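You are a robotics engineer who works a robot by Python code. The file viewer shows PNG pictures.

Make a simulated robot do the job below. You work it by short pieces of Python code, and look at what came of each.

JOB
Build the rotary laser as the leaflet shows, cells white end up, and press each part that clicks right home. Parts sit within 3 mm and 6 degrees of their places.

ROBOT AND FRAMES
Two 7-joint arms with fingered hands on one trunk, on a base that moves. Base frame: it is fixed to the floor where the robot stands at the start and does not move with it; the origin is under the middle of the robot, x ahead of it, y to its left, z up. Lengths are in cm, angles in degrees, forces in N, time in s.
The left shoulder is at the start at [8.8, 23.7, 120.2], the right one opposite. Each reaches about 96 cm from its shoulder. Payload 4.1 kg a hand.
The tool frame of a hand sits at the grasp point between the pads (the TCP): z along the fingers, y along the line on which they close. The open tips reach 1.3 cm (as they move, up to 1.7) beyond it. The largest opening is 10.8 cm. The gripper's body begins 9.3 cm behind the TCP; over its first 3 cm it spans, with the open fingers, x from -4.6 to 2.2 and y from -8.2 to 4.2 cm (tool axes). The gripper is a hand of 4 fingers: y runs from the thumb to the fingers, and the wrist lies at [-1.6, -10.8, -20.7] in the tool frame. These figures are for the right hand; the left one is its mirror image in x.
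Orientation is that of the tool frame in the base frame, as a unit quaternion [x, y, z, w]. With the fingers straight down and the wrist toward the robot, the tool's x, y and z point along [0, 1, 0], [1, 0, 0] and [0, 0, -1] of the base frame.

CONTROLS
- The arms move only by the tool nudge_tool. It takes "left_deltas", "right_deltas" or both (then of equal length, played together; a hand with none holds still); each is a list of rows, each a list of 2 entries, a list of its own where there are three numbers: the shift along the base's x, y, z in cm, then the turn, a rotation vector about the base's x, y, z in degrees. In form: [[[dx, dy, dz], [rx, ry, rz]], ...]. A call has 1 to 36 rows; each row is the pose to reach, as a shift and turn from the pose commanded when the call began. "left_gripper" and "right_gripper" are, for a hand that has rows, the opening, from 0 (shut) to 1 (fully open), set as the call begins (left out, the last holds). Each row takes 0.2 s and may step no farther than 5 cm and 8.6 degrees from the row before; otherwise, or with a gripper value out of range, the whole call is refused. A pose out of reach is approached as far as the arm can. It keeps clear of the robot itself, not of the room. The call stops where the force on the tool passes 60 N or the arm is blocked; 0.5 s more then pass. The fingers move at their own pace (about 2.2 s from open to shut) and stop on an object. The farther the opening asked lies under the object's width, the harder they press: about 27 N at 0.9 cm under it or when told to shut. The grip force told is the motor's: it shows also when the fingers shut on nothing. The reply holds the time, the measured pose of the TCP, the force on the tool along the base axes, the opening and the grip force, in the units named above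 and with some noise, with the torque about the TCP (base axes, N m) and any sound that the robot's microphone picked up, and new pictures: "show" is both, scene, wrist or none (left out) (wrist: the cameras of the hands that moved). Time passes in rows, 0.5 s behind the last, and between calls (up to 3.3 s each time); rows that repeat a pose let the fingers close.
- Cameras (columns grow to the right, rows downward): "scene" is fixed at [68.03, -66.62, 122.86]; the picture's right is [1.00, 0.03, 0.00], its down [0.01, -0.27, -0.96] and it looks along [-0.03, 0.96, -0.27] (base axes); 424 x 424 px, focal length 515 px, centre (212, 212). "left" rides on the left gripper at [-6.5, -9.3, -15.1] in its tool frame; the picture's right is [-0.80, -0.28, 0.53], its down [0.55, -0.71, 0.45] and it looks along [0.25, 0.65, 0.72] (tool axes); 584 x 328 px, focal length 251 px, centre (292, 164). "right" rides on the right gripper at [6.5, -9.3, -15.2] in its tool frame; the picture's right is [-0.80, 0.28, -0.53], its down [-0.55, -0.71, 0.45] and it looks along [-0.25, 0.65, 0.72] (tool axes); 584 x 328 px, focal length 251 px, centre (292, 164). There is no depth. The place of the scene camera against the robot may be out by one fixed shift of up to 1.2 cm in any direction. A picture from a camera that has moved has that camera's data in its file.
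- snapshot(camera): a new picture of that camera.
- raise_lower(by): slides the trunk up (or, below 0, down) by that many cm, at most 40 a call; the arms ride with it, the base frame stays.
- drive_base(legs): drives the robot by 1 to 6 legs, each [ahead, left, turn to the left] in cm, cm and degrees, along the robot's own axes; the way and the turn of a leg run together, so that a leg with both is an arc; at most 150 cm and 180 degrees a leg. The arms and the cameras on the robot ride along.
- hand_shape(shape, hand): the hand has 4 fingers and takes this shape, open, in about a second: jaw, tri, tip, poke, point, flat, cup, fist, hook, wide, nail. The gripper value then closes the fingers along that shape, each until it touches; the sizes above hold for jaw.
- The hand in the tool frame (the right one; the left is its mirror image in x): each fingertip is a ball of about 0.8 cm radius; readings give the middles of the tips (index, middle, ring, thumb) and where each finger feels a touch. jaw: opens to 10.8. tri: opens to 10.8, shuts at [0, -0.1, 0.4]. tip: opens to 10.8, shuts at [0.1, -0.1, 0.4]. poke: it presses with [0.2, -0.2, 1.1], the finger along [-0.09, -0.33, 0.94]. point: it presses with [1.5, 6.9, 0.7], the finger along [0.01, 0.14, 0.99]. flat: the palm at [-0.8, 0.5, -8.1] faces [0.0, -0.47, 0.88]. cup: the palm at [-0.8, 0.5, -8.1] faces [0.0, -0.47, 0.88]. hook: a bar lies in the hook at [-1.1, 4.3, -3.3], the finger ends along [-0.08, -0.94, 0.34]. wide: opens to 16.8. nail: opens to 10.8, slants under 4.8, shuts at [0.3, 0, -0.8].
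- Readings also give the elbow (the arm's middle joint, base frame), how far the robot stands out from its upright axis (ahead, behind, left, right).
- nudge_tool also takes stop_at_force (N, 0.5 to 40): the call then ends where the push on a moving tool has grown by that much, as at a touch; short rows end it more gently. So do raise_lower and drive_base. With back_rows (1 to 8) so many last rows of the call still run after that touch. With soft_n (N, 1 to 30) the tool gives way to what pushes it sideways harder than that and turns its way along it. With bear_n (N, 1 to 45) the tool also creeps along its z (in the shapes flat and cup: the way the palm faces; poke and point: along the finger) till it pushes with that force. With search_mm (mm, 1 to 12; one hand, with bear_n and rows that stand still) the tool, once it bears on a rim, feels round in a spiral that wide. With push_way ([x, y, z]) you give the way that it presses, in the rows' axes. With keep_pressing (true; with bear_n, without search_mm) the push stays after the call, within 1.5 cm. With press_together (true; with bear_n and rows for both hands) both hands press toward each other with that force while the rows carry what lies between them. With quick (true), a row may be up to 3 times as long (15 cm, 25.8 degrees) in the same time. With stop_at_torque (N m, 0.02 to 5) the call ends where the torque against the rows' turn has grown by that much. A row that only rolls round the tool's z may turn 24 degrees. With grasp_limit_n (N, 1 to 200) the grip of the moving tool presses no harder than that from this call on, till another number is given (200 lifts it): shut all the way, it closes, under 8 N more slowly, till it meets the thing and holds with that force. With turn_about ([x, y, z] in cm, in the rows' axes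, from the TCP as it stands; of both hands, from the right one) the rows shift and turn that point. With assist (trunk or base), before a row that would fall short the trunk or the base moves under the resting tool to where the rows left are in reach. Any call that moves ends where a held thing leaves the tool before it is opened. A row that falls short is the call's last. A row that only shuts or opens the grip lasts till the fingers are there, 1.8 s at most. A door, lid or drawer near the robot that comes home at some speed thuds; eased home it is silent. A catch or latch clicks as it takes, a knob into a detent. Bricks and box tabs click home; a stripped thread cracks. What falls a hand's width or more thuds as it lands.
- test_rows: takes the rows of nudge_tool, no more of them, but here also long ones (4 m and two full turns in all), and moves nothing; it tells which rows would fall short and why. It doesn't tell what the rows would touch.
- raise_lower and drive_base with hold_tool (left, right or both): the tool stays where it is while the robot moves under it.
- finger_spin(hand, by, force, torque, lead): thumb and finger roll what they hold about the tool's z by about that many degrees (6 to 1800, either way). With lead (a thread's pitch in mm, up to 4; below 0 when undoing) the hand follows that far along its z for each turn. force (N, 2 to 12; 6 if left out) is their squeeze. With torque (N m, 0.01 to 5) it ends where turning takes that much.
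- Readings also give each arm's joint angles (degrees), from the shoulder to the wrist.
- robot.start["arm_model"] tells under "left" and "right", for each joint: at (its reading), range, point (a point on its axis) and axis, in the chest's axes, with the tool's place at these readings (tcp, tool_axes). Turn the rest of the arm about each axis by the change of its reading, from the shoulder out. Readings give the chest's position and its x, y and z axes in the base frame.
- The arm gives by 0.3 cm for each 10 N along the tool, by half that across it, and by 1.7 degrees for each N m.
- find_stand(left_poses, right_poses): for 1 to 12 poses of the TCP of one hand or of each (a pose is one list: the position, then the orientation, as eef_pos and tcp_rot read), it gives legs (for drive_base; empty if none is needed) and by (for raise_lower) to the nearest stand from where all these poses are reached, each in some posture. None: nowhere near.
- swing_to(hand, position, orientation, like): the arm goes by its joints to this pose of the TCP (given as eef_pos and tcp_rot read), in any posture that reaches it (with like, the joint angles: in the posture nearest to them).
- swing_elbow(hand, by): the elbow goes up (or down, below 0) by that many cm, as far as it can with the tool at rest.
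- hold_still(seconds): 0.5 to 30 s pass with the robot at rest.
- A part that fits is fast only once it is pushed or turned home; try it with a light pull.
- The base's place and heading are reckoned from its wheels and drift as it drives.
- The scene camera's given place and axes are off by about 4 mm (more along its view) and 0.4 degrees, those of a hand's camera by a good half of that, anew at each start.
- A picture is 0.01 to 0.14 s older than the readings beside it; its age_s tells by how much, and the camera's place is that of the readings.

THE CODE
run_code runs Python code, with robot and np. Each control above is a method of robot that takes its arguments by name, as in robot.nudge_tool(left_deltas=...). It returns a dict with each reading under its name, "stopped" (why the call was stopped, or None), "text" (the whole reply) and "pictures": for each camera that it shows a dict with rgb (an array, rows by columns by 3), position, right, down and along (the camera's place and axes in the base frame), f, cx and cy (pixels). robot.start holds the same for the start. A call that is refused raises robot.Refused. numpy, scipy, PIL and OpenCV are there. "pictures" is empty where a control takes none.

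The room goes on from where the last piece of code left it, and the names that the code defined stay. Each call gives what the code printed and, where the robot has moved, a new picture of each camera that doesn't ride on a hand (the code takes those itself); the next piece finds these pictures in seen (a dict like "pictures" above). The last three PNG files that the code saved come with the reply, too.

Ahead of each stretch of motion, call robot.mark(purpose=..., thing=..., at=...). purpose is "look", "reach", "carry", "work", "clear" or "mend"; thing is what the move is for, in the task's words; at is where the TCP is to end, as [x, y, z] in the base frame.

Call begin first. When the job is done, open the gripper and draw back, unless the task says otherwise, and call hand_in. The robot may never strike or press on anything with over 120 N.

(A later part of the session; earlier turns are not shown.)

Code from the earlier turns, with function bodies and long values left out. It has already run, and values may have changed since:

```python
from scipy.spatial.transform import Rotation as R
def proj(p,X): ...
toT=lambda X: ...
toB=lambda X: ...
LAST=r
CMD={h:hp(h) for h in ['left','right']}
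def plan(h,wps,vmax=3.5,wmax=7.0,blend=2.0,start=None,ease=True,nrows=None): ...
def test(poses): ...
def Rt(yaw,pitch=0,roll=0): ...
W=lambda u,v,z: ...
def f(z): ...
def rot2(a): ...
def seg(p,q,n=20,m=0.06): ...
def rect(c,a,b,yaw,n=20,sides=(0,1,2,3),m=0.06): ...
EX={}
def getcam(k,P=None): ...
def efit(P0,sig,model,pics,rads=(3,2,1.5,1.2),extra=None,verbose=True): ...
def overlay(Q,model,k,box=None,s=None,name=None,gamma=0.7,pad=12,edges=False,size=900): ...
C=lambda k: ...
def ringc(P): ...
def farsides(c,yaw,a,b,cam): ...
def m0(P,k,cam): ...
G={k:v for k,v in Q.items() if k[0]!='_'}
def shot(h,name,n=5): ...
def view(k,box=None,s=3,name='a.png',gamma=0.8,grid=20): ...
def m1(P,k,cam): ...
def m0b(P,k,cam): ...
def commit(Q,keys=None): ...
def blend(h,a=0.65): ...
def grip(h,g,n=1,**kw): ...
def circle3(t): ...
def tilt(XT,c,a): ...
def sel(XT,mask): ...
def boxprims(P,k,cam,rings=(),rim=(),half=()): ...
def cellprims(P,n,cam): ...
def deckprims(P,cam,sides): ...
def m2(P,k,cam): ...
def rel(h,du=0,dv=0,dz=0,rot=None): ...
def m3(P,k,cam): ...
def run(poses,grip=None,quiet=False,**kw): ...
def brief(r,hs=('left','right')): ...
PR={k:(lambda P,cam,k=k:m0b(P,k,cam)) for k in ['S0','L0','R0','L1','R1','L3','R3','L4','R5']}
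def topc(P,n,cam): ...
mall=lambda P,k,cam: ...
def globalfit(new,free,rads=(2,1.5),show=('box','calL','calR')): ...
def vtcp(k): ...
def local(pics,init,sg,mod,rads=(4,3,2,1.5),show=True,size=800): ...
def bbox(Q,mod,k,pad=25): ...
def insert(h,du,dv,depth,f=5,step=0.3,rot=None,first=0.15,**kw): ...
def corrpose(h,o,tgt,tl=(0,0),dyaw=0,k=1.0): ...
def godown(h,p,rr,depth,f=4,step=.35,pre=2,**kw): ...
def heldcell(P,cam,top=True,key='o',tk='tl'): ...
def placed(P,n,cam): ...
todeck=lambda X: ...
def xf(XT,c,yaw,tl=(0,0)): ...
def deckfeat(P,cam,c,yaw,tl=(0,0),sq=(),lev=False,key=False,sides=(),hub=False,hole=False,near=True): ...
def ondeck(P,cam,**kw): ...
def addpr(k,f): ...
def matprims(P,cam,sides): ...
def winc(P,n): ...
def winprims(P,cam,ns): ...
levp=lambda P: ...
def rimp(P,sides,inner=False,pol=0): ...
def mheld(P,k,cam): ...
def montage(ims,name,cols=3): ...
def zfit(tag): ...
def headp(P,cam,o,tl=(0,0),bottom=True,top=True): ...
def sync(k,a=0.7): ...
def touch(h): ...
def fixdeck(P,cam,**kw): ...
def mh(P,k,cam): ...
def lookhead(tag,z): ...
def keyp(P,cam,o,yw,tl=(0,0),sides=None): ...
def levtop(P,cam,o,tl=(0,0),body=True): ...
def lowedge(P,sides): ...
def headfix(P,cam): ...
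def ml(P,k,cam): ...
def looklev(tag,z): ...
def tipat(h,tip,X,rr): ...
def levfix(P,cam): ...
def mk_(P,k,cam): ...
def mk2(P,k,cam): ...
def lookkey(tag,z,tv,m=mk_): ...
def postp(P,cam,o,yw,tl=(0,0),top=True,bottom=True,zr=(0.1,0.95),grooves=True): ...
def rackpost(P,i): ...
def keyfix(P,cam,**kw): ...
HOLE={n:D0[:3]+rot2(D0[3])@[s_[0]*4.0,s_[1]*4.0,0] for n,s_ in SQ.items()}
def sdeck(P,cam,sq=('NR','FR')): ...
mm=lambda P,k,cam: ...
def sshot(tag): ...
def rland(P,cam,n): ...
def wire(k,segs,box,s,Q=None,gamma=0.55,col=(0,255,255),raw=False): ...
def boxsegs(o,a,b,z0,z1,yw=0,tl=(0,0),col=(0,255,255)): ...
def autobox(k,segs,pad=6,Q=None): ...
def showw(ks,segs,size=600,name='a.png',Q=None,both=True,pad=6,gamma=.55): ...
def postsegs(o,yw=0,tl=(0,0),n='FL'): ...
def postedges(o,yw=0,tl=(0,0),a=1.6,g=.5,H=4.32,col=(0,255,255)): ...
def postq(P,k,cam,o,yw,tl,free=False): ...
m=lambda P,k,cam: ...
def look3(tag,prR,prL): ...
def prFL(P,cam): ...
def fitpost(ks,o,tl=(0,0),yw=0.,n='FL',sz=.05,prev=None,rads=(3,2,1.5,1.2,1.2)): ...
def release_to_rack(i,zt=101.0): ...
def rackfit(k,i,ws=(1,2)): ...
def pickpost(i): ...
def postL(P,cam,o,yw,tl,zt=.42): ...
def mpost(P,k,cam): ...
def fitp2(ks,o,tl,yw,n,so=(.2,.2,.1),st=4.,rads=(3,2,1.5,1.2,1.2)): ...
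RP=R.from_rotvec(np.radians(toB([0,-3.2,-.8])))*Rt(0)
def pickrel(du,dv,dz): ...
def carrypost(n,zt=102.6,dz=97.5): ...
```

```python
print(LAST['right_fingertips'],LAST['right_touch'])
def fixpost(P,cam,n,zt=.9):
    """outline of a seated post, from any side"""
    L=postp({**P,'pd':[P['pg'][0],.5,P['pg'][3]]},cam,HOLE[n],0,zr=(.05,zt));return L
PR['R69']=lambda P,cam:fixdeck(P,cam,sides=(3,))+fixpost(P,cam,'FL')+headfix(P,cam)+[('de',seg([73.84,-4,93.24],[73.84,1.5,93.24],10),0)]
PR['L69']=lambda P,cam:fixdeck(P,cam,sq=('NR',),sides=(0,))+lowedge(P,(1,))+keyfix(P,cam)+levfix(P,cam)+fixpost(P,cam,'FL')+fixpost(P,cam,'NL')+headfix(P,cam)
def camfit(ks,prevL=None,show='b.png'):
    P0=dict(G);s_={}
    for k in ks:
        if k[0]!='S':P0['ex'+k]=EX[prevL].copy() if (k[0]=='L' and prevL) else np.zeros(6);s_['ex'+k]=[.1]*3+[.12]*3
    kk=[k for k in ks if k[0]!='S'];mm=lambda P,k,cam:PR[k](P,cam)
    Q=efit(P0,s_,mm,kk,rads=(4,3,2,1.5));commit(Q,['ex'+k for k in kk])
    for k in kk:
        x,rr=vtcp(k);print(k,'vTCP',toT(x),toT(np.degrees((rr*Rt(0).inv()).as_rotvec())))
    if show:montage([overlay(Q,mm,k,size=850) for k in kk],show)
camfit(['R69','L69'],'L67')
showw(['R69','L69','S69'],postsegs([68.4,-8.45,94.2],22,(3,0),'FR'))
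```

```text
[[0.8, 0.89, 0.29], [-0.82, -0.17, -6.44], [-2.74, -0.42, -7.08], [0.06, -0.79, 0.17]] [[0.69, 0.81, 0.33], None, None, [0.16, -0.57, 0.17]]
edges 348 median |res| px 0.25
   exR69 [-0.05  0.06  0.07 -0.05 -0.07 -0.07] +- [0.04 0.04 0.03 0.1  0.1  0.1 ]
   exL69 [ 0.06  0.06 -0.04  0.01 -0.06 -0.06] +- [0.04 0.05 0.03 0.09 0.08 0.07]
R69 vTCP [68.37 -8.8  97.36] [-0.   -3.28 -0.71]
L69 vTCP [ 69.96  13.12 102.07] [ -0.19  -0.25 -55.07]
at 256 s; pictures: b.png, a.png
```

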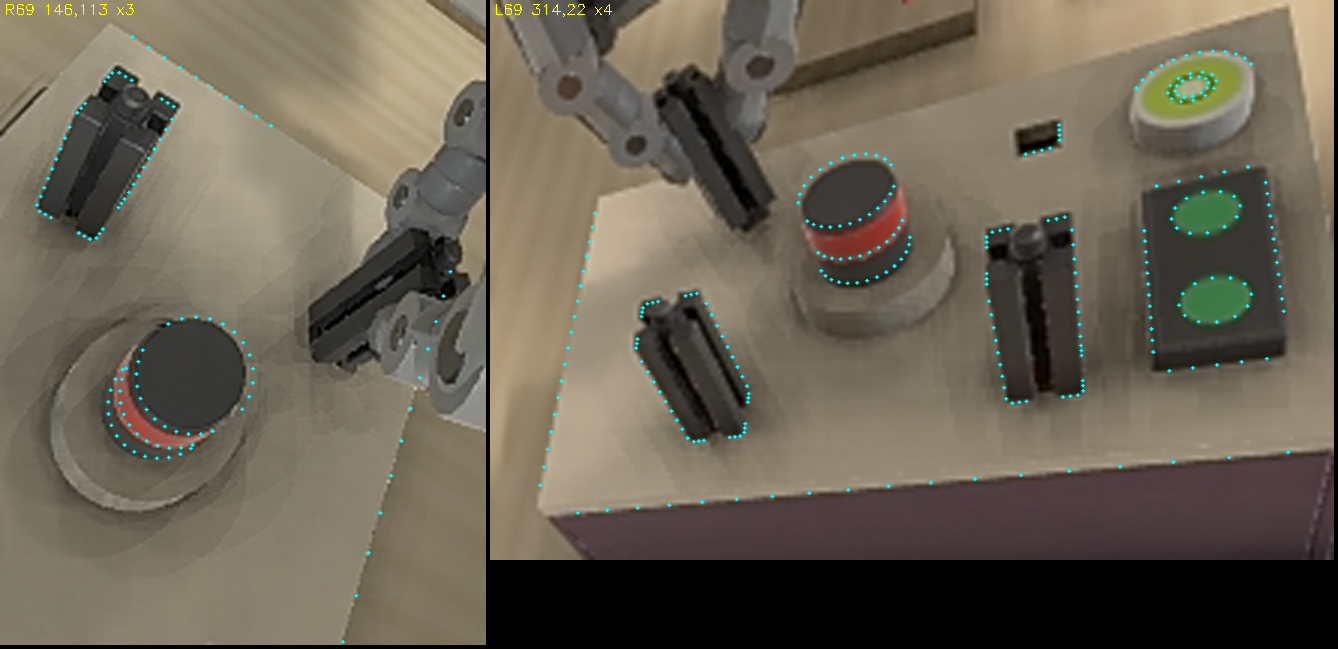

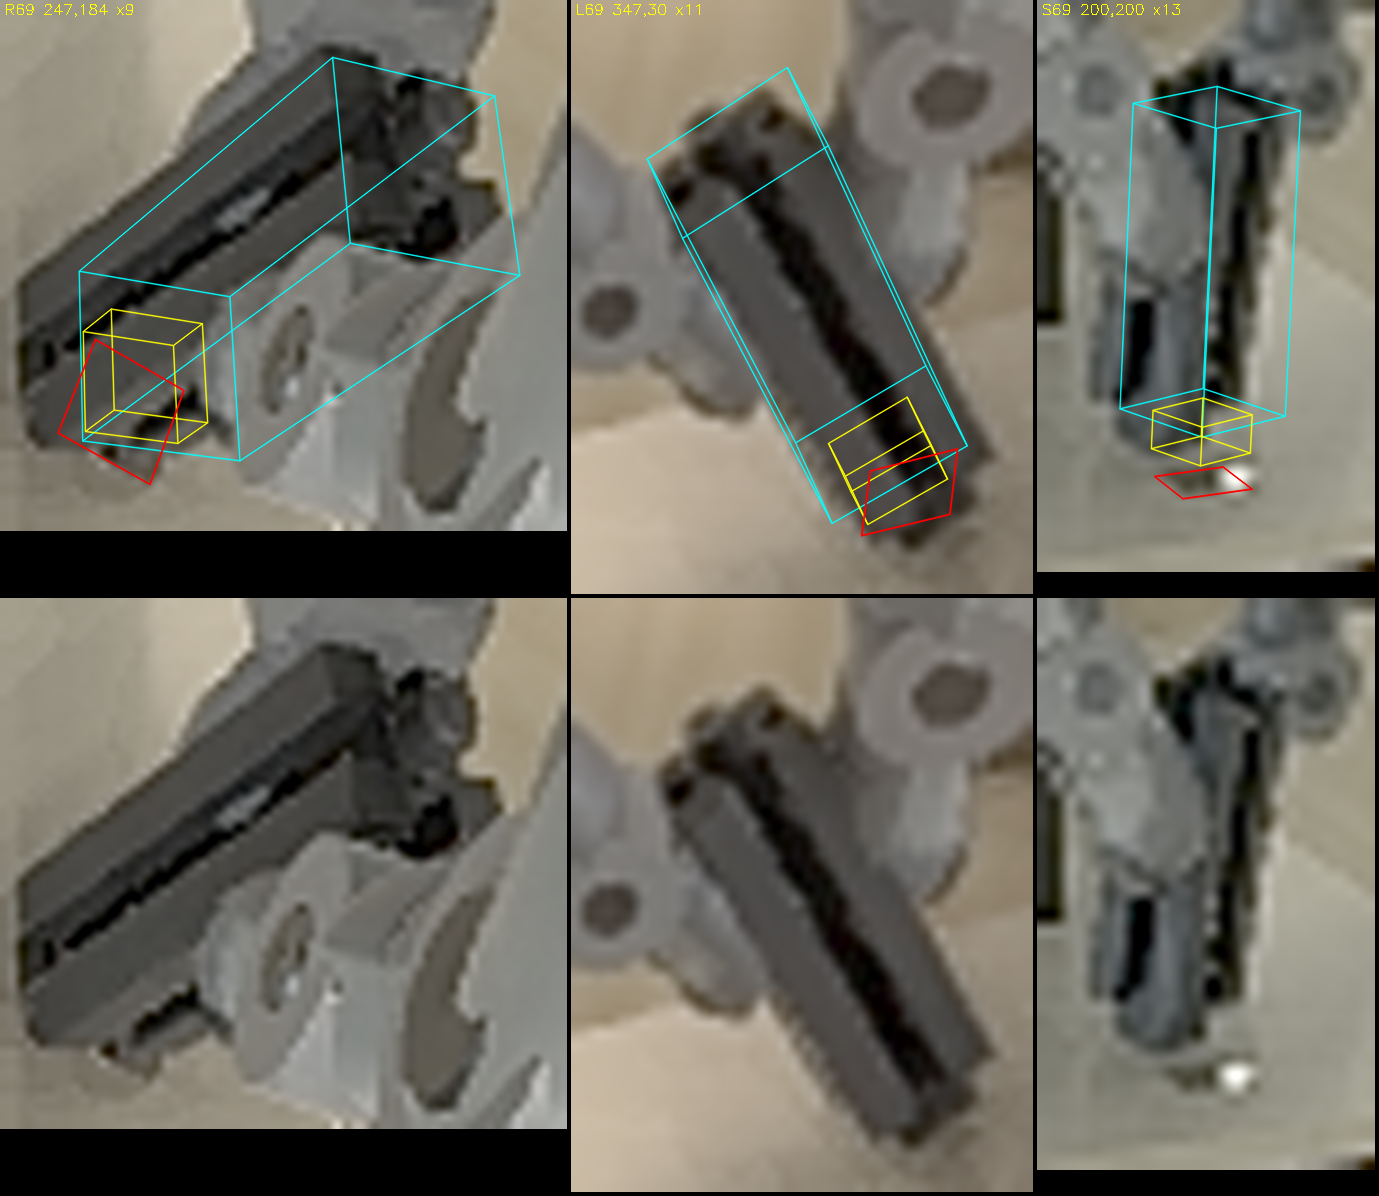

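```python
from scipy.optimize import least_squares
h=.78;H=4.39
obs=[('R69',(h,h,0),(248.9,215.4)),('R69',(-h,h,0),(250.1,232.9)),('R69',(h,h,H),(283.1,189)),('R69',(-h,h,H),(285.9,207.9)),('L69',(h,h,0),(374,78.6)),('L69',(-h,h,0),(385.3,71.4)),('L69',(h,-h,H),(354.9,45.5)),('L69',(-h,-h,H),(364.9,38.2))]
def f(z): return np.concatenate([proj(C(k),toB(xf((np.array([p]),np.eye(3)[:1]),z[:3],z[3],z[4:])[0][0]))-uv for k,p,uv in obs])
s=least_squares(f,[68.3,-8,94.2,22,4,-4]);print(s.x,f(s.x))
def postgen(P,k,cam,o,yw,tl,zl=(.04,.42),zr=(.04,.42),top=True,bottom=True,gr=True):
    """any view: outline (left, right as seen), near bottom edges, far top edges and the groove of the most frontal face"""
    a,g,d,H=P['pg'];h=a/2;M=R.from_rotvec(np.radians([-tl[1],tl[0],0])).as_matrix()@rot2(yw);cl=M.T@(toT(cam['position'])-np.array(o,float));L=[]
    def vert(p,z,side,n=9,nm='pv'):
        p,q=[*p,z[0]*H],[*p,z[1]*H];L.append((nm,xf(seg(p,q,n,0) if side<0 else seg(q,p,n,0),o,yw,tl),-1))
    cs=np.array([(h,h),(-h,h),(-h,-h),(h,-h)]);c2=cl[:2];ang=[np.arctan2(np.cross(-c2,p-c2),np.dot(-c2,p-c2)) for p in cs]
    if zl:vert(cs[np.argmax(ang)],zl,1)
    if zr:vert(cs[np.argmin(ang)],zr,-1)
    kp=[0,1,2,7,8,9]
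    for i,near in enumerate([cl[0]>h,cl[1]>h,cl[0]<-h,cl[1]<-h]):
        if (near and (bottom is True or (bottom and i in bottom))) or (not near and (top is True or (top and i in top))):
            X,Tn=rect([0,0,0 if near else H],a,a,0,10,(i,),m=.07);L.append(('pe',xf((X[kp],Tn[kp]),o,yw,tl),-1))
    return L
def mpost(P,k,cam):
    a=(P,k,cam,P['o'],P['yw'],P['tl'])
    if k[0]=='R':return postgen(*a,zl=(.04,.9),zr=None,top=(0,),bottom=(1,))
    if k[0]=='L':return postgen(*a,top=True,bottom=(1,))+postgen(*a,zl=(.8,.96),zr=(.8,.96),top=False,bottom=False)
    return postgen(*a,zl=(.04,.35),zr=(.04,.7),top=False,bottom=False)
Q=fitp2(['R69','L69','S69'],s.x[:3],s.x[4:],s.x[3],'FR',rads=(2,1.5,1.2))
```

```text
[67.97 -7.91 94.26 22.48  9.05 -4.75] [ 0.23 -0.22 -0.03  0.69 -0.01 -0.5   0.16  0.12 -0.35  0.66  0.23  0.23 -0.95  0.65  1.07 -0.9 ]
edges 87 median |res| px 0.18
   o [67.93 -7.89 94.3 ] +- [0.02 0.03 0.03]
   yw 22.72 +- 0.94
   tl [ 9.17 -5.05] +- [0.57 0.73]
plug tip [67.84 -7.84 93.76] to hole [ 0.5  -0.76 -0.52]
at 256 s; pictures: a.png
```

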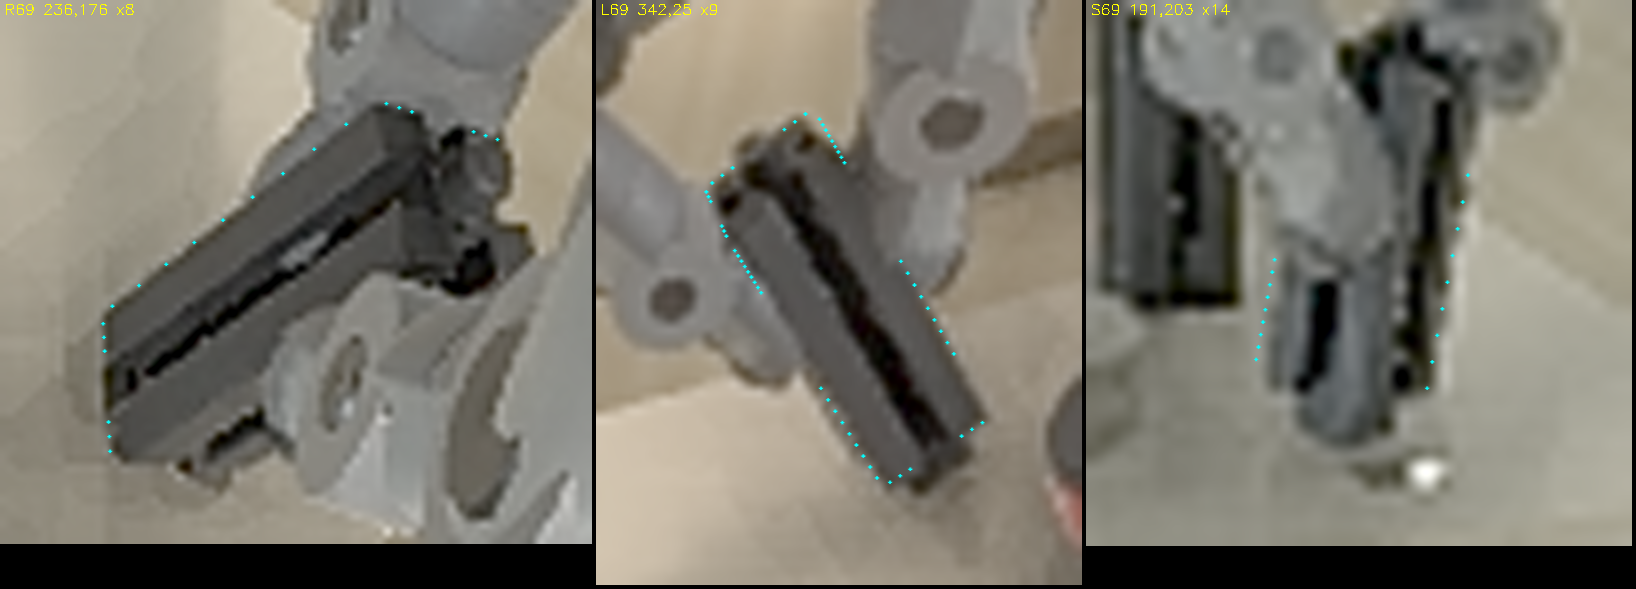

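```python
def corrx(h,o,tgt,yw,tl,yw_t=0.):
    M=rot2(yw_t)@(R.from_rotvec(np.radians([-tl[1],tl[0],0])).as_matrix()@rot2(yw)).T
    Qr=R.from_rotvec(toB(R.from_matrix(M).as_rotvec()));c,cr=CMD[h]
    return toB(tgt)+Qr.apply(c-toB(o)),Qr*cr
sync('R69',1.0)
p,rr=corrx('right',Q['tip'],[68.34,-8.6,93.6],Q['yw'],Q['tl'])
ps=plan('right',[(p,rr)],wmax=6,blend=1);test({'right':ps})
x,r0=vtcp('R69');INH=r0.inv().apply(toB(Q['o'])-x)
run({'right':ps},stop_at_force=4)
ks=look3('70',PR['R69'],PR['L69'])
PR['R70']=lambda P,cam:fixdeck(P,cam,sides=(3,))[:0]+fixpost(P,cam,'FL')+headfix(P,cam)+[('de',seg([73.84,-4,93.24],[73.84,1.5,93.24],10),0),('de',seg([60,-11.1,93.24],[66,-11.1,93.24],10),0)]
camfit(ks,'L69')
x,r0=vtcp('R70');o=toT(x+r0.apply(INH));print(o)
showw(ks,postsegs(o,0,(0,0),'FR'))
print(LAST['right_fingertips'])
```

```text
sync right [ 0.22 -0.12 -0.14] [-0.01 -0.08  0.09]
6 rows: every row is in reach
right fingertips at the last pose, as now bent (base frame): [[66.5, 20.2, 97.3], [64.1, 19.0, 103.8], [63.7, 17.2, 104.6], [64.9, 19.4, 97.1]]
t=257.6 right T[67.83 -8.96 97.57] cmd[68.04 -9.17 97.31] yaw -22.9 z[ 0.16 -0.16 -0.97] F[-0.58 -1.06  0.8 ] tq[-0.    0.02  0.  ] gap 0.62 gf 16.0 q[77, 18, -87, 102, -145, 109, -61] el[ 61. -34. 127.]
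  > right_touch: [[0.08, 0.84, 0.26], -, -, [0.14, -0.37, 0.11]]
edges 339 median |res| px 0.23
   exR70 [-0.04  0.06 -0.03 -0.02 -0.09 -0.06] +- [0.04 0.03 0.03 0.11 0.1  0.08]
   exL70 [ 0.07  0.09 -0.04  0.01 -0.07 -0.06] +- [0.04 0.05 0.03 0.09 0.08 0.07]
R70 vTCP [67.9  -9.06 97.44] [ -7.13 -11.23 -23.28]
L70 vTCP [ 69.96  13.13 102.06] [ -0.19  -0.24 -55.06]
[68.21 -8.48 94.29]
[[0.09, 0.87, 0.34], [-0.84, -0.22, -6.31], [-2.74, -0.42, -7.08], [0.12, -0.7, 0.22]]
at 258 s; pictures: scene, b.png, a.png
```

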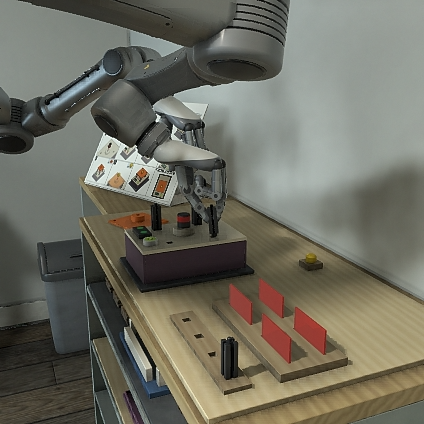

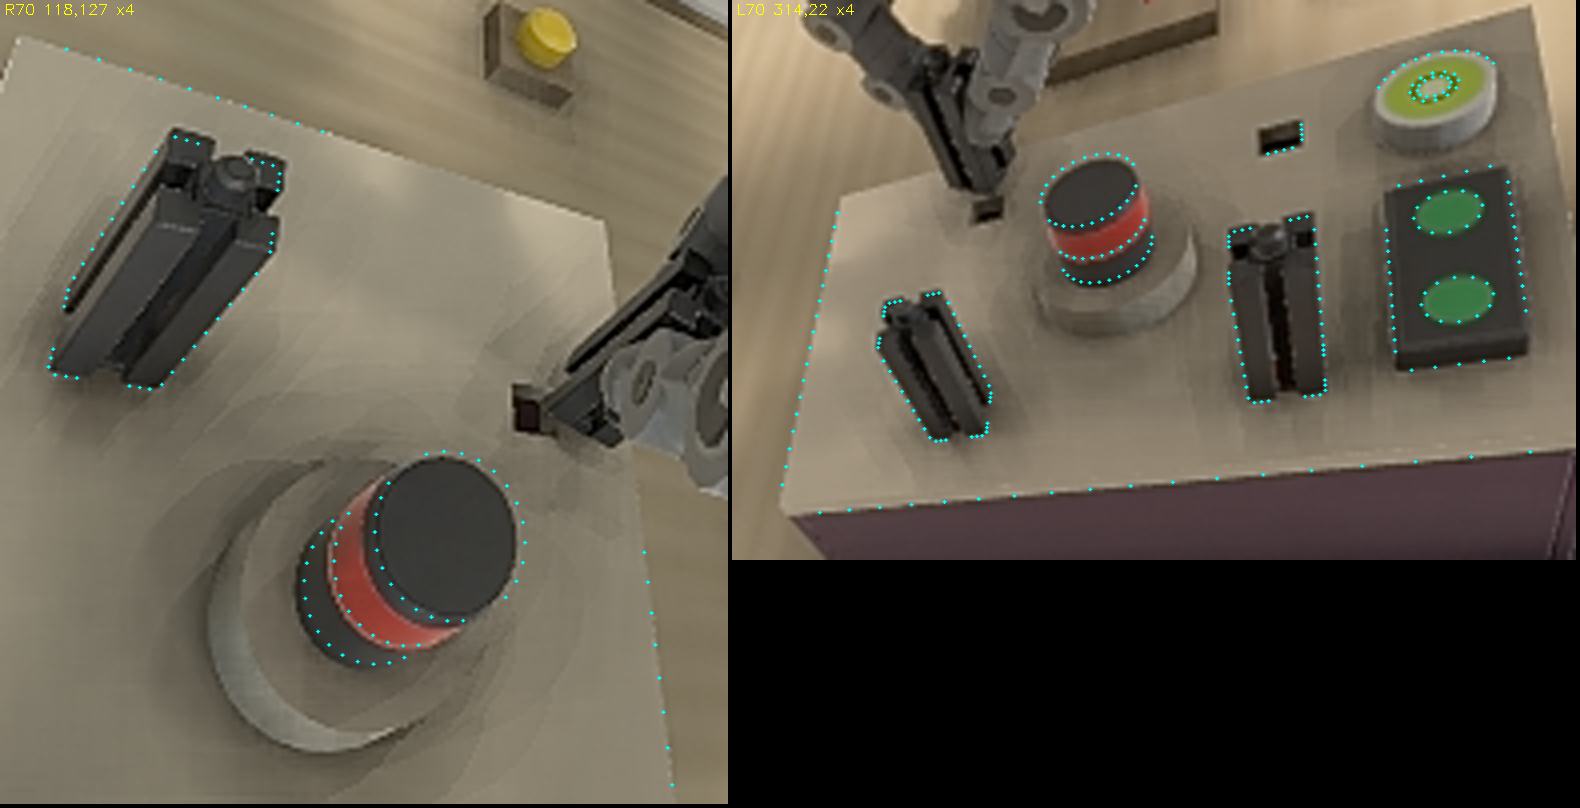

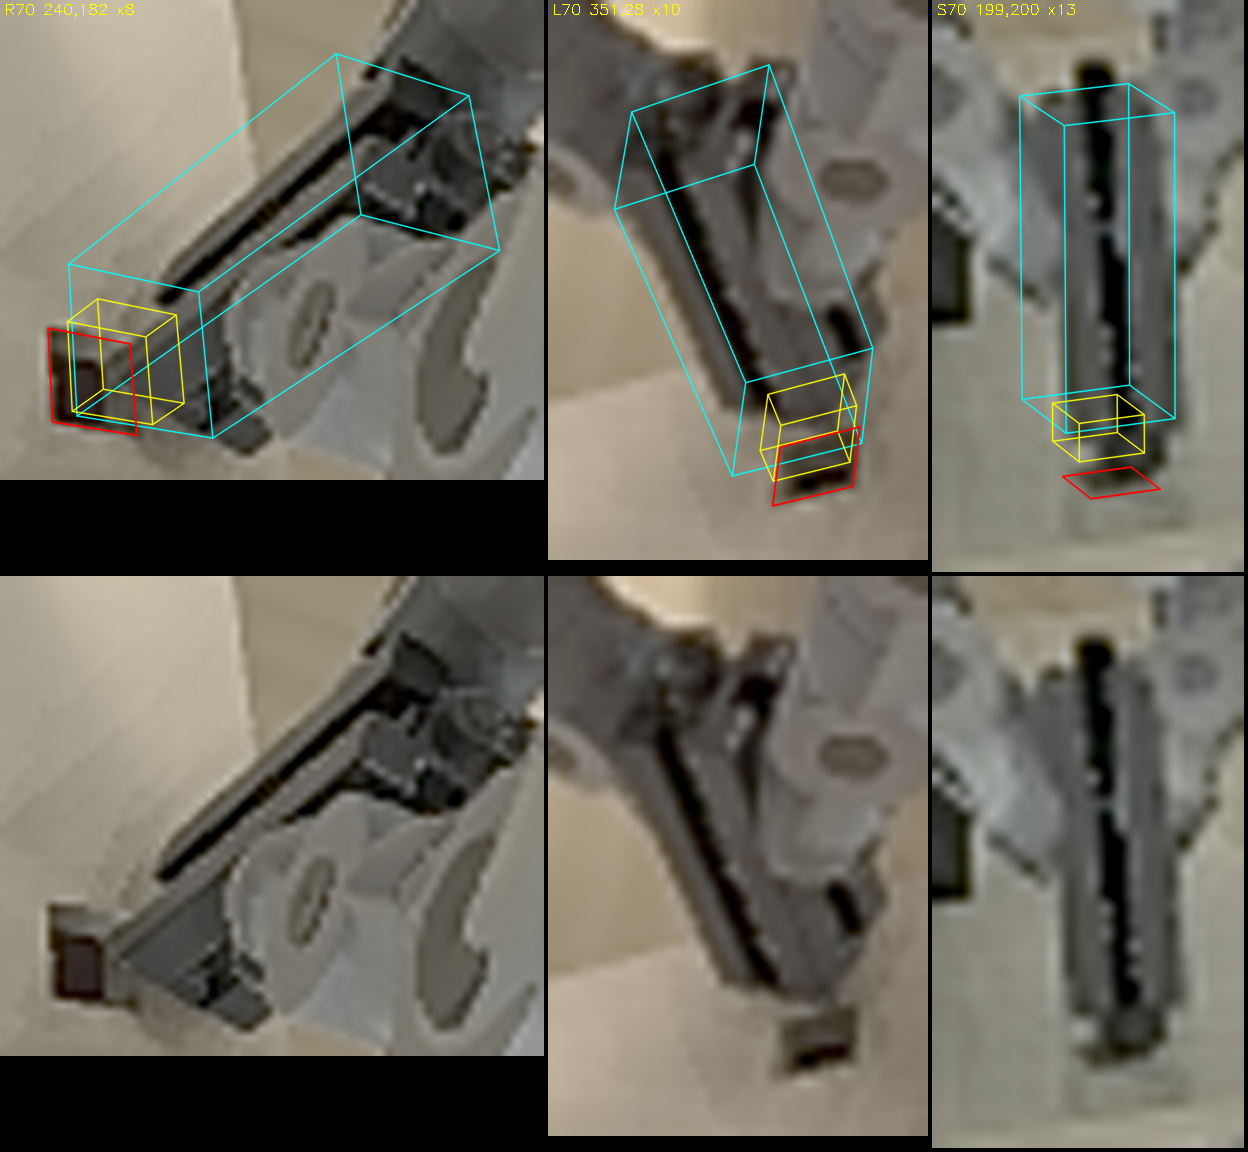

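```python
obs=[('R70',(-h,h,0),(254.4,228.9)),('R70',(-h,-h,0),(270.9,238.9)),('R70',(h,h,H),(290.4,189.5)),('R70',(-h,h,H),(284.8,205.8)),('L70',(h,h,0),(368.7,68.5)),('L70',(-h,h,0),(379.5,70)),('L70',(-h,-h,0),(384.9,60.5))]
s=least_squares(f,[68.3,-9,94.2,-22,-4,4]);print(s.x,f(s.x))
def mpost(P,k,cam):
    a=(P,k,cam,P['o'],P['yw'],P['tl'])
    if k[0]=='R':return postq(*a)+postgen(*a,zl=None,zr=None,top=False,bottom=(2,))
    if k[0]=='L':return postgen(*a,zl=(.04,.6),zr=None,top=False,bottom=(1,2))+postq(*a)[1:3]
    return postgen(*a,zl=(.04,.35),zr=(.04,.4),top=False,bottom=False)
Q=fitp2(['R70','L70','S70'],s.x[:3],s.x[4:],s.x[3],'FR',rads=(2,1.5,1.2))
```

```text
[ 68.22  -9.15  94.46 -24.79  -3.37   6.54] [ 0.06  0.43 -0.24  0.21  0.03 -0.17  0.03  0.09 -0.73  0.1  -0.47  0.35  0.25 -0.63]
edges 121 median |res| px 0.14
   o [68.24 -9.26 94.37] +- [0.03 0.04 0.05]
   yw -27.76 +- 0.91
   tl [-2.13  7.11] +- [0.83 1.11]
plug tip [68.27 -9.32 93.83] to hole [ 0.08  0.73 -0.59]
at 258 s; pictures: a.png
```

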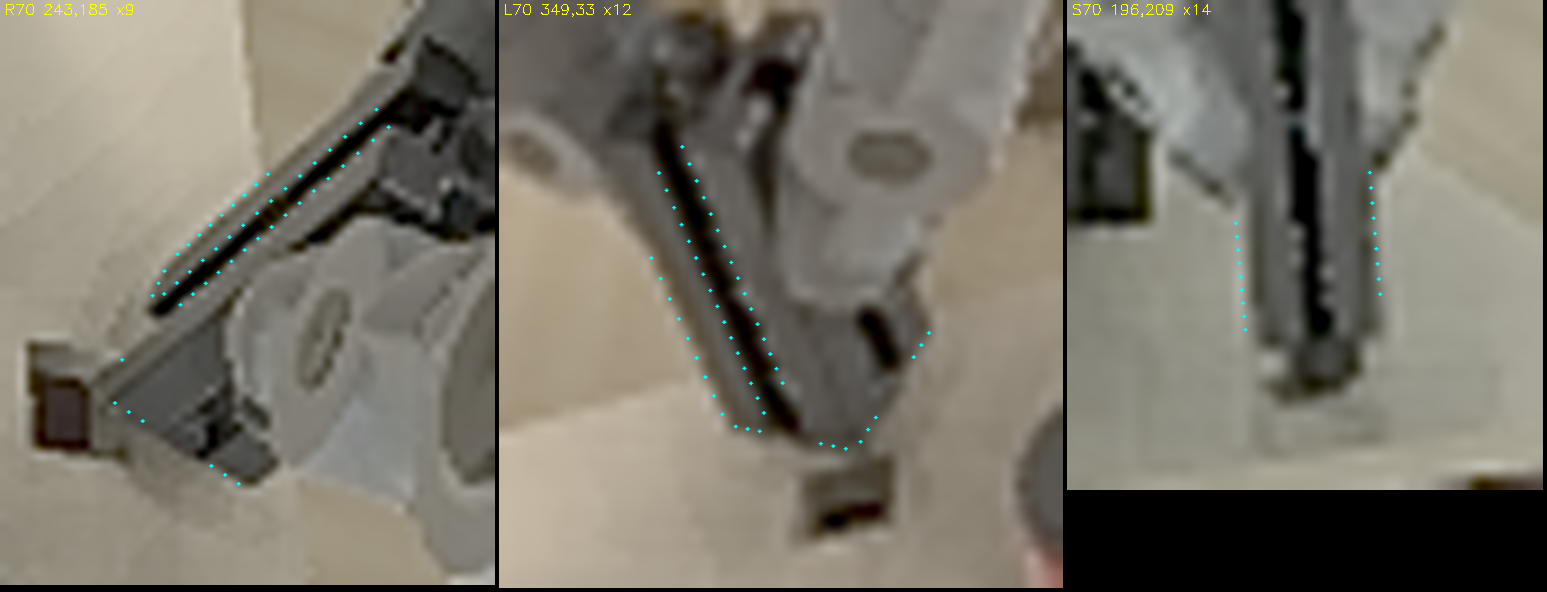

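```python
sync('R70',1.0)
p,rr=corrx('right',[68.26,-9.28,93.86],[68.34,-8.6,93.55],-26.,(-2.6,6.9))
ps=plan('right',[(p,rr)],wmax=6.5,blend=1)
x,r0=vtcp('R70');INH=r0.inv().apply(toB([68.23,-9.22,94.4])-x)
run({'right':ps},stop_at_force=4,grasp_limit_n=8)
ks=look3('71',PR['R69'],PR['L69'])
camfit(ks,'L70',show=None)
x,r0=vtcp('R71');o=toT(x+r0.apply(INH));print(o)
showw(ks,postsegs(o,0,(0,0),'FR'))
print(LAST['right_fingertips'])
```

```text
sync right [-0.13  0.11  0.13] [ 0.28  0.   -0.04]
t=259.3 right T[68.06 -8.78 97.36] cmd[68.26 -8.87 97.15] yaw 1.9 z[ 0.12  0.01 -0.99] F[-0.01  0.22  1.2 ] tq[-0.01 -0.02  0.03] gap 0.38 gf 8.0 q[84, 28, -96, 111, -146, 81, -69] el[ 62. -39. 133.]
  > right_touch: [[0.11, 0.77, 0.3], -, -, [0.1, -0.38, 0.04]]
edges 350 median |res| px 0.26
   exR71 [-0.06  0.    0.08 -0.02 -0.07 -0.03] +- [0.04 0.04 0.03 0.1  0.1  0.1 ]
   exL71 [ 0.08  0.08 -0.02  0.06 -0.08 -0.04] +- [0.04 0.05 0.03 0.09 0.08 0.07]
R71 vTCP [68.19 -8.82 97.14] [ 0.45 -7.13  1.94]
L71 vTCP [ 69.95  13.13 102.05] [ -0.23  -0.3  -55.1 ]
[68.27 -8.57 94.08]
[[0.09, 0.87, 0.34], [-0.84, -0.22, -6.31], [-2.74, -0.42, -7.08], [0.06, -0.89, 0.28]]
at 259 s; pictures: scene, a.png
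```

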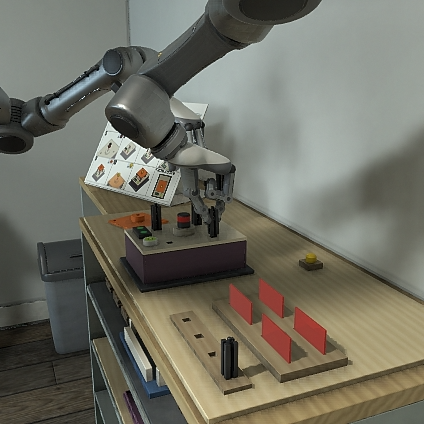

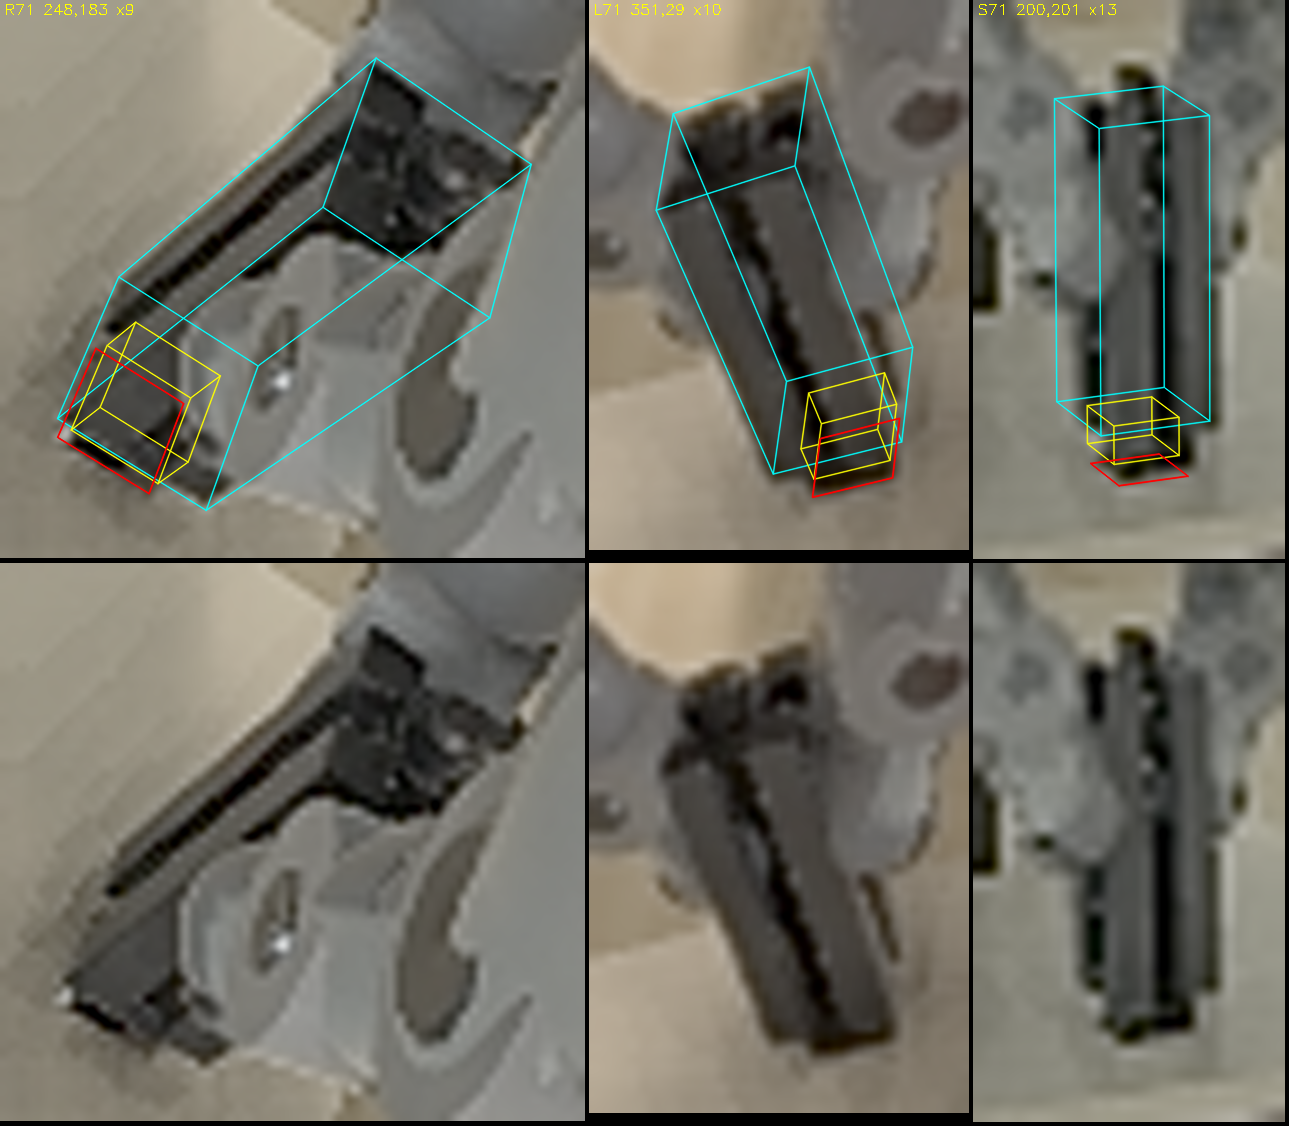

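```python
def mpost(P,k,cam):
    a=(P,k,cam,P['o'],P['yw'],P['tl'])
    if k[0]=='R':return postq(*a)+postgen(*a,zl=None,zr=None,top=(0,),bottom=(2,))
    if k[0]=='L':return postgen(*a,zl=(.04,.42),zr=(.04,.3),top=(3,0),bottom=(1,))
    return postq(*a)
Q=fitp2(ks,[68.33,-8.62,94.02],(0,0),0.,'FR',rads=(2,1.5,1.2))
```

```text
edges 117 median |res| px 0.13
   o [68.39 -8.65 93.92] +- [0.02 0.02 0.03]
   yw 0.54 +- 0.89
   tl [-0.84  0.95] +- [0.61 0.44]
plug tip [68.4  -8.65 93.37] to hole [-0.06  0.06 -0.13]
at 259 s; pictures: a.png
```

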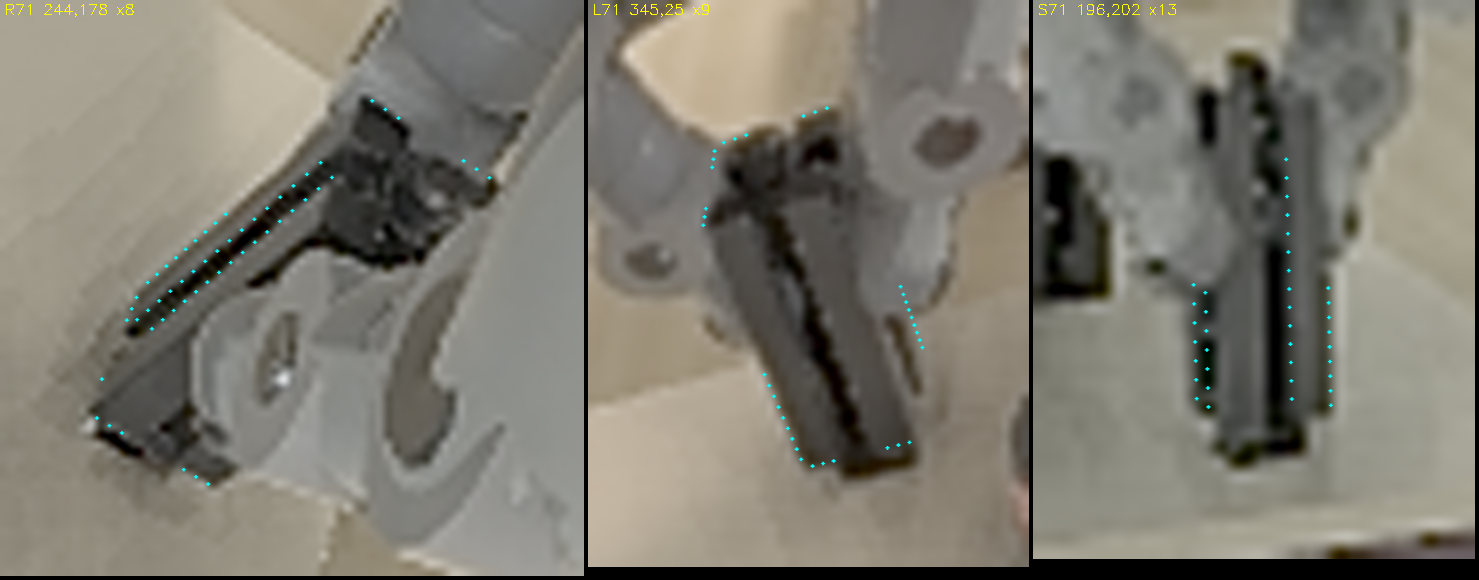

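```python
robot.mark(purpose="work",thing="a post",at=W(68.15,-8.75,96.45).tolist())
r=insert('right',-.06,.06,0.98,f=10,step=.25,first=.05)
ks=look3('72',PR['R69'],PR['L69']);camfit(ks,'L71',show=None)
Q=fitp2(ks,[68.34,-8.6,93.3],(0,0),0.,'FR',so=(.2,.2,.3))
```

```text
t=260.8 right T[68.1  -8.74 96.63] cmd[68.2  -8.81 96.17] yaw 2.5 z[ 0.12  0.02 -0.99] F[ 1.19 -0.53  8.5 ] tq[ 0.04 -0.01  0.07] gap 0.44 gf 8.2 q[83, 28, -96, 111, -147, 80, -69] el[ 61. -40. 133.]
  > right_touch: [[0.05, 0.78, 0.15], -, -, [0.18, -0.39, -0.01]]
  > heard: snap, snap
edges 372 median |res| px 0.26
   exR72 [ 0.   -0.02  0.01 -0.02 -0.05 -0.07] +- [0.04 0.03 0.03 0.1  0.1  0.1 ]
   exL72 [ 0.04  0.03 -0.07  0.14 -0.07 -0.02] +- [0.04 0.05 0.03 0.09 0.08 0.07]
R72 vTCP [68.26 -8.84 96.51] [ 0.61 -7.22  2.5 ]
L72 vTCP [ 69.93  13.07 102.13] [ -0.25  -0.35 -55.16]
edges 123 median |res| px 0.18
   o [68.34 -8.58 93.44] +- [0.02 0.02 0.03]
   yw 1.15 +- 0.91
   tl [-0.28  0.18] +- [0.63 0.44]
plug tip [68.34 -8.58 92.89] to hole [-0.   -0.02  0.35]
at 261 s; pictures: scene, a.png
```

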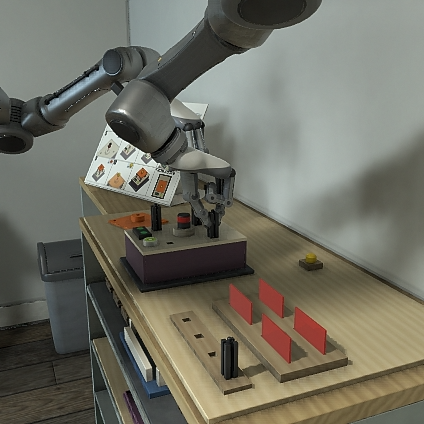

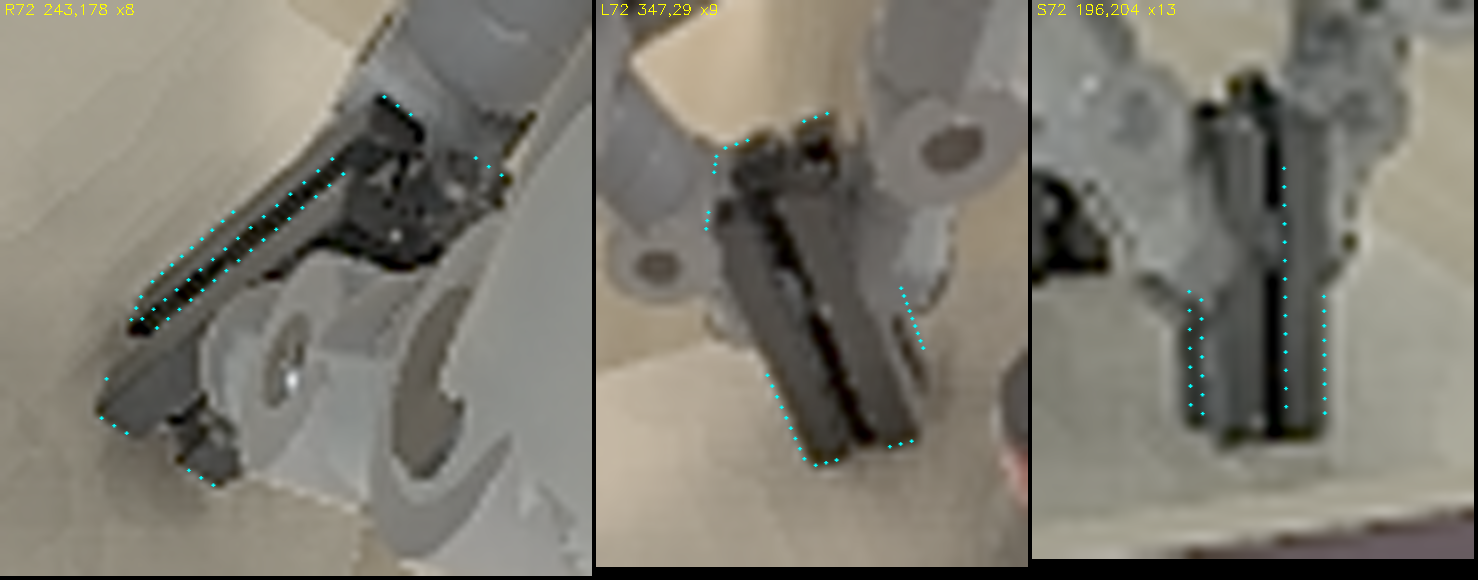

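```python
sg=boxsegs(HOLE['FR'],1.56,1.56,0,4.39)
showw(ks,sg,size=500)
# deck's height in the fixed scene camera over time
def m(P,k,cam): return [('de',xf(rect([0,0,0],19,13,0,18,(0,)),[64.34,-4.6,P['z'][0]],0,P['z'][1:]),1)]+[('lo',xf(rect([0,0,-.62],19,13,0,24,(2,3)),[64.34,-4.6,P['z'][0]],0,P['z'][1:]),1)]
for k in ['S51','S58','S59','S60','S61','S64','S66','S67','S69','S71','S72']:
    Q_=efit({**G,'z':np.array([93.24,0,0])},{'z':[.3,1,1]},m,[k],rads=(2,1.5),verbose=False);print(k,Q_['z'].round(2))
```

```text
S51 [93.27  0.01  0.03]
S58 [93.25  0.04  0.07]
S59 [93.25  0.04  0.07]
S60 [93.25  0.05  0.06]
S61 [93.23  0.03 -0.03]
S64 [93.29  0.15 -0.43]
S66 [93.29  0.15 -0.43]
S67 [93.39  0.26 -0.96]
S69 [93.34  0.02  0.07]
S71 [93.34  0.1   0.05]
S72 [93.25 -0.02  0.02]
at 261 s; pictures: a.png
```

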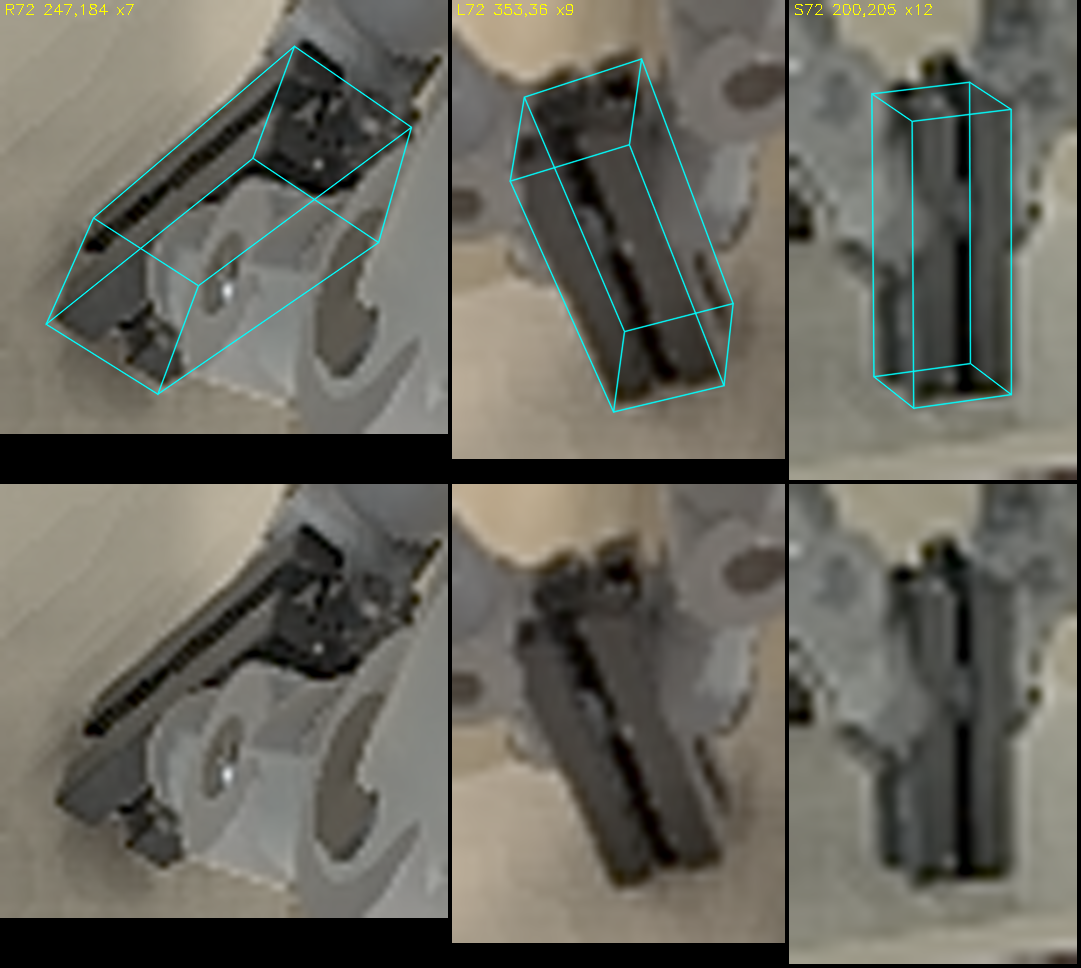

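```python
r=run({'right':[rel('right',0,0,.2),rel('right',0,0,.4),rel('right',0,0,.55)]+[rel('right',0,0,.62)]*2})
```

```text
t=262.3 right T[67.94 -8.71 96.65] cmd[68.2  -8.81 96.79] yaw 2.4 z[ 0.12  0.01 -0.99] F[ 1.65  1.24 -5.7 ] tq[-0.    0.02  0.03] gap 0.48 gf 8.1 q[83, 28, -96, 111, -147, 80, -69] el[ 61. -39. 133.]
  > right_touch: [[0.07, 0.82, 0.19], -, -, [0.08, -0.34, 0.05]]
at 262 s; pictures: scene
```

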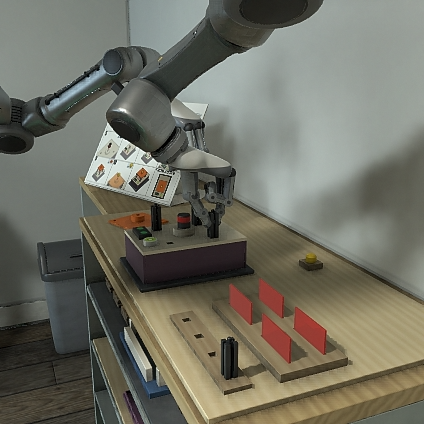

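```python
CMD0=CMD['right']
robot.mark(purpose="clear",thing="a post",at=(CMD['right'][0]+[0,0,4]).tolist())
run({'right':[rel('right',0,0,-.15)]*3},grip={'right':.27})
def goto_rack(i,zt=101.0):
    c,cr=CMD['right'];u,v,_=rackpost(G,i);cu,cv,cz=toT(c)
    robot.mark(purpose="reach",thing="the last post",at=W(u-.17,v,90.7).tolist())
    wp=[(W(cu,cv,99.3),cr,1.6),(W(cu,cv,zt),RP,3),(W(u+(cu-u)*.3,v+(cv-v)*.3,zt),RP),(W(u-.17,v,97),RP),(W(u-.17,v,94.3),RP,2.2)]
    run({'right':plan('right',wp,vmax=4.4,blend=2)})
if LAST['right_finger_gap']>2.4:
    goto_rack(3,100.5)
    shot('right','R73');Q=rackfit('R73',3,ws=(1,2))
```

```text
t=263.6 right T[68.03 -8.67 96.71] cmd[68.2  -8.81 96.64] yaw 2.4 z[ 0.12  0.01 -0.99] F[-0.23 -0.77  3.  ] tq[-0.02 -0.05  0.01] gap 3.62 gf 0.2 q[83, 28, -96, 111, -146, 80, -69] el[ 61. -39. 133.]
  > right_mean force: [0.3, -0.42, -1.71]
  > right_touch: [[0.03, 2.37, 0.22], -, -, -]
  > heard: pop
t=266.9 right T[ 57.23 -40.39  94.44] cmd[ 57.2  -40.18  94.3 ] yaw -0.6 z[ 0.05 -0.   -1.  ] F[0.93 0.13 0.1 ] tq[ 0.01  0.03 -0.01] gap 2.9 gf 0.2 q[57, 80, -91, 138, -164, 62, -82] el[ 40. -69. 135.]
edges 50 median |res| px 0.09
   o [ 57.37 -40.19  87.33] +- [0.03 0.03 0.02]
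   exR73 [-0.04 -0.07  0.01  0.02 -0.01  0.05] +- [0.05 0.05 0.06 0.11 0.11 0.11]
vTCP [ 57.29 -40.38  94.35] post-TCP [ 0.08  0.19 -7.02]
at 267 s; pictures: scene, a.png
```

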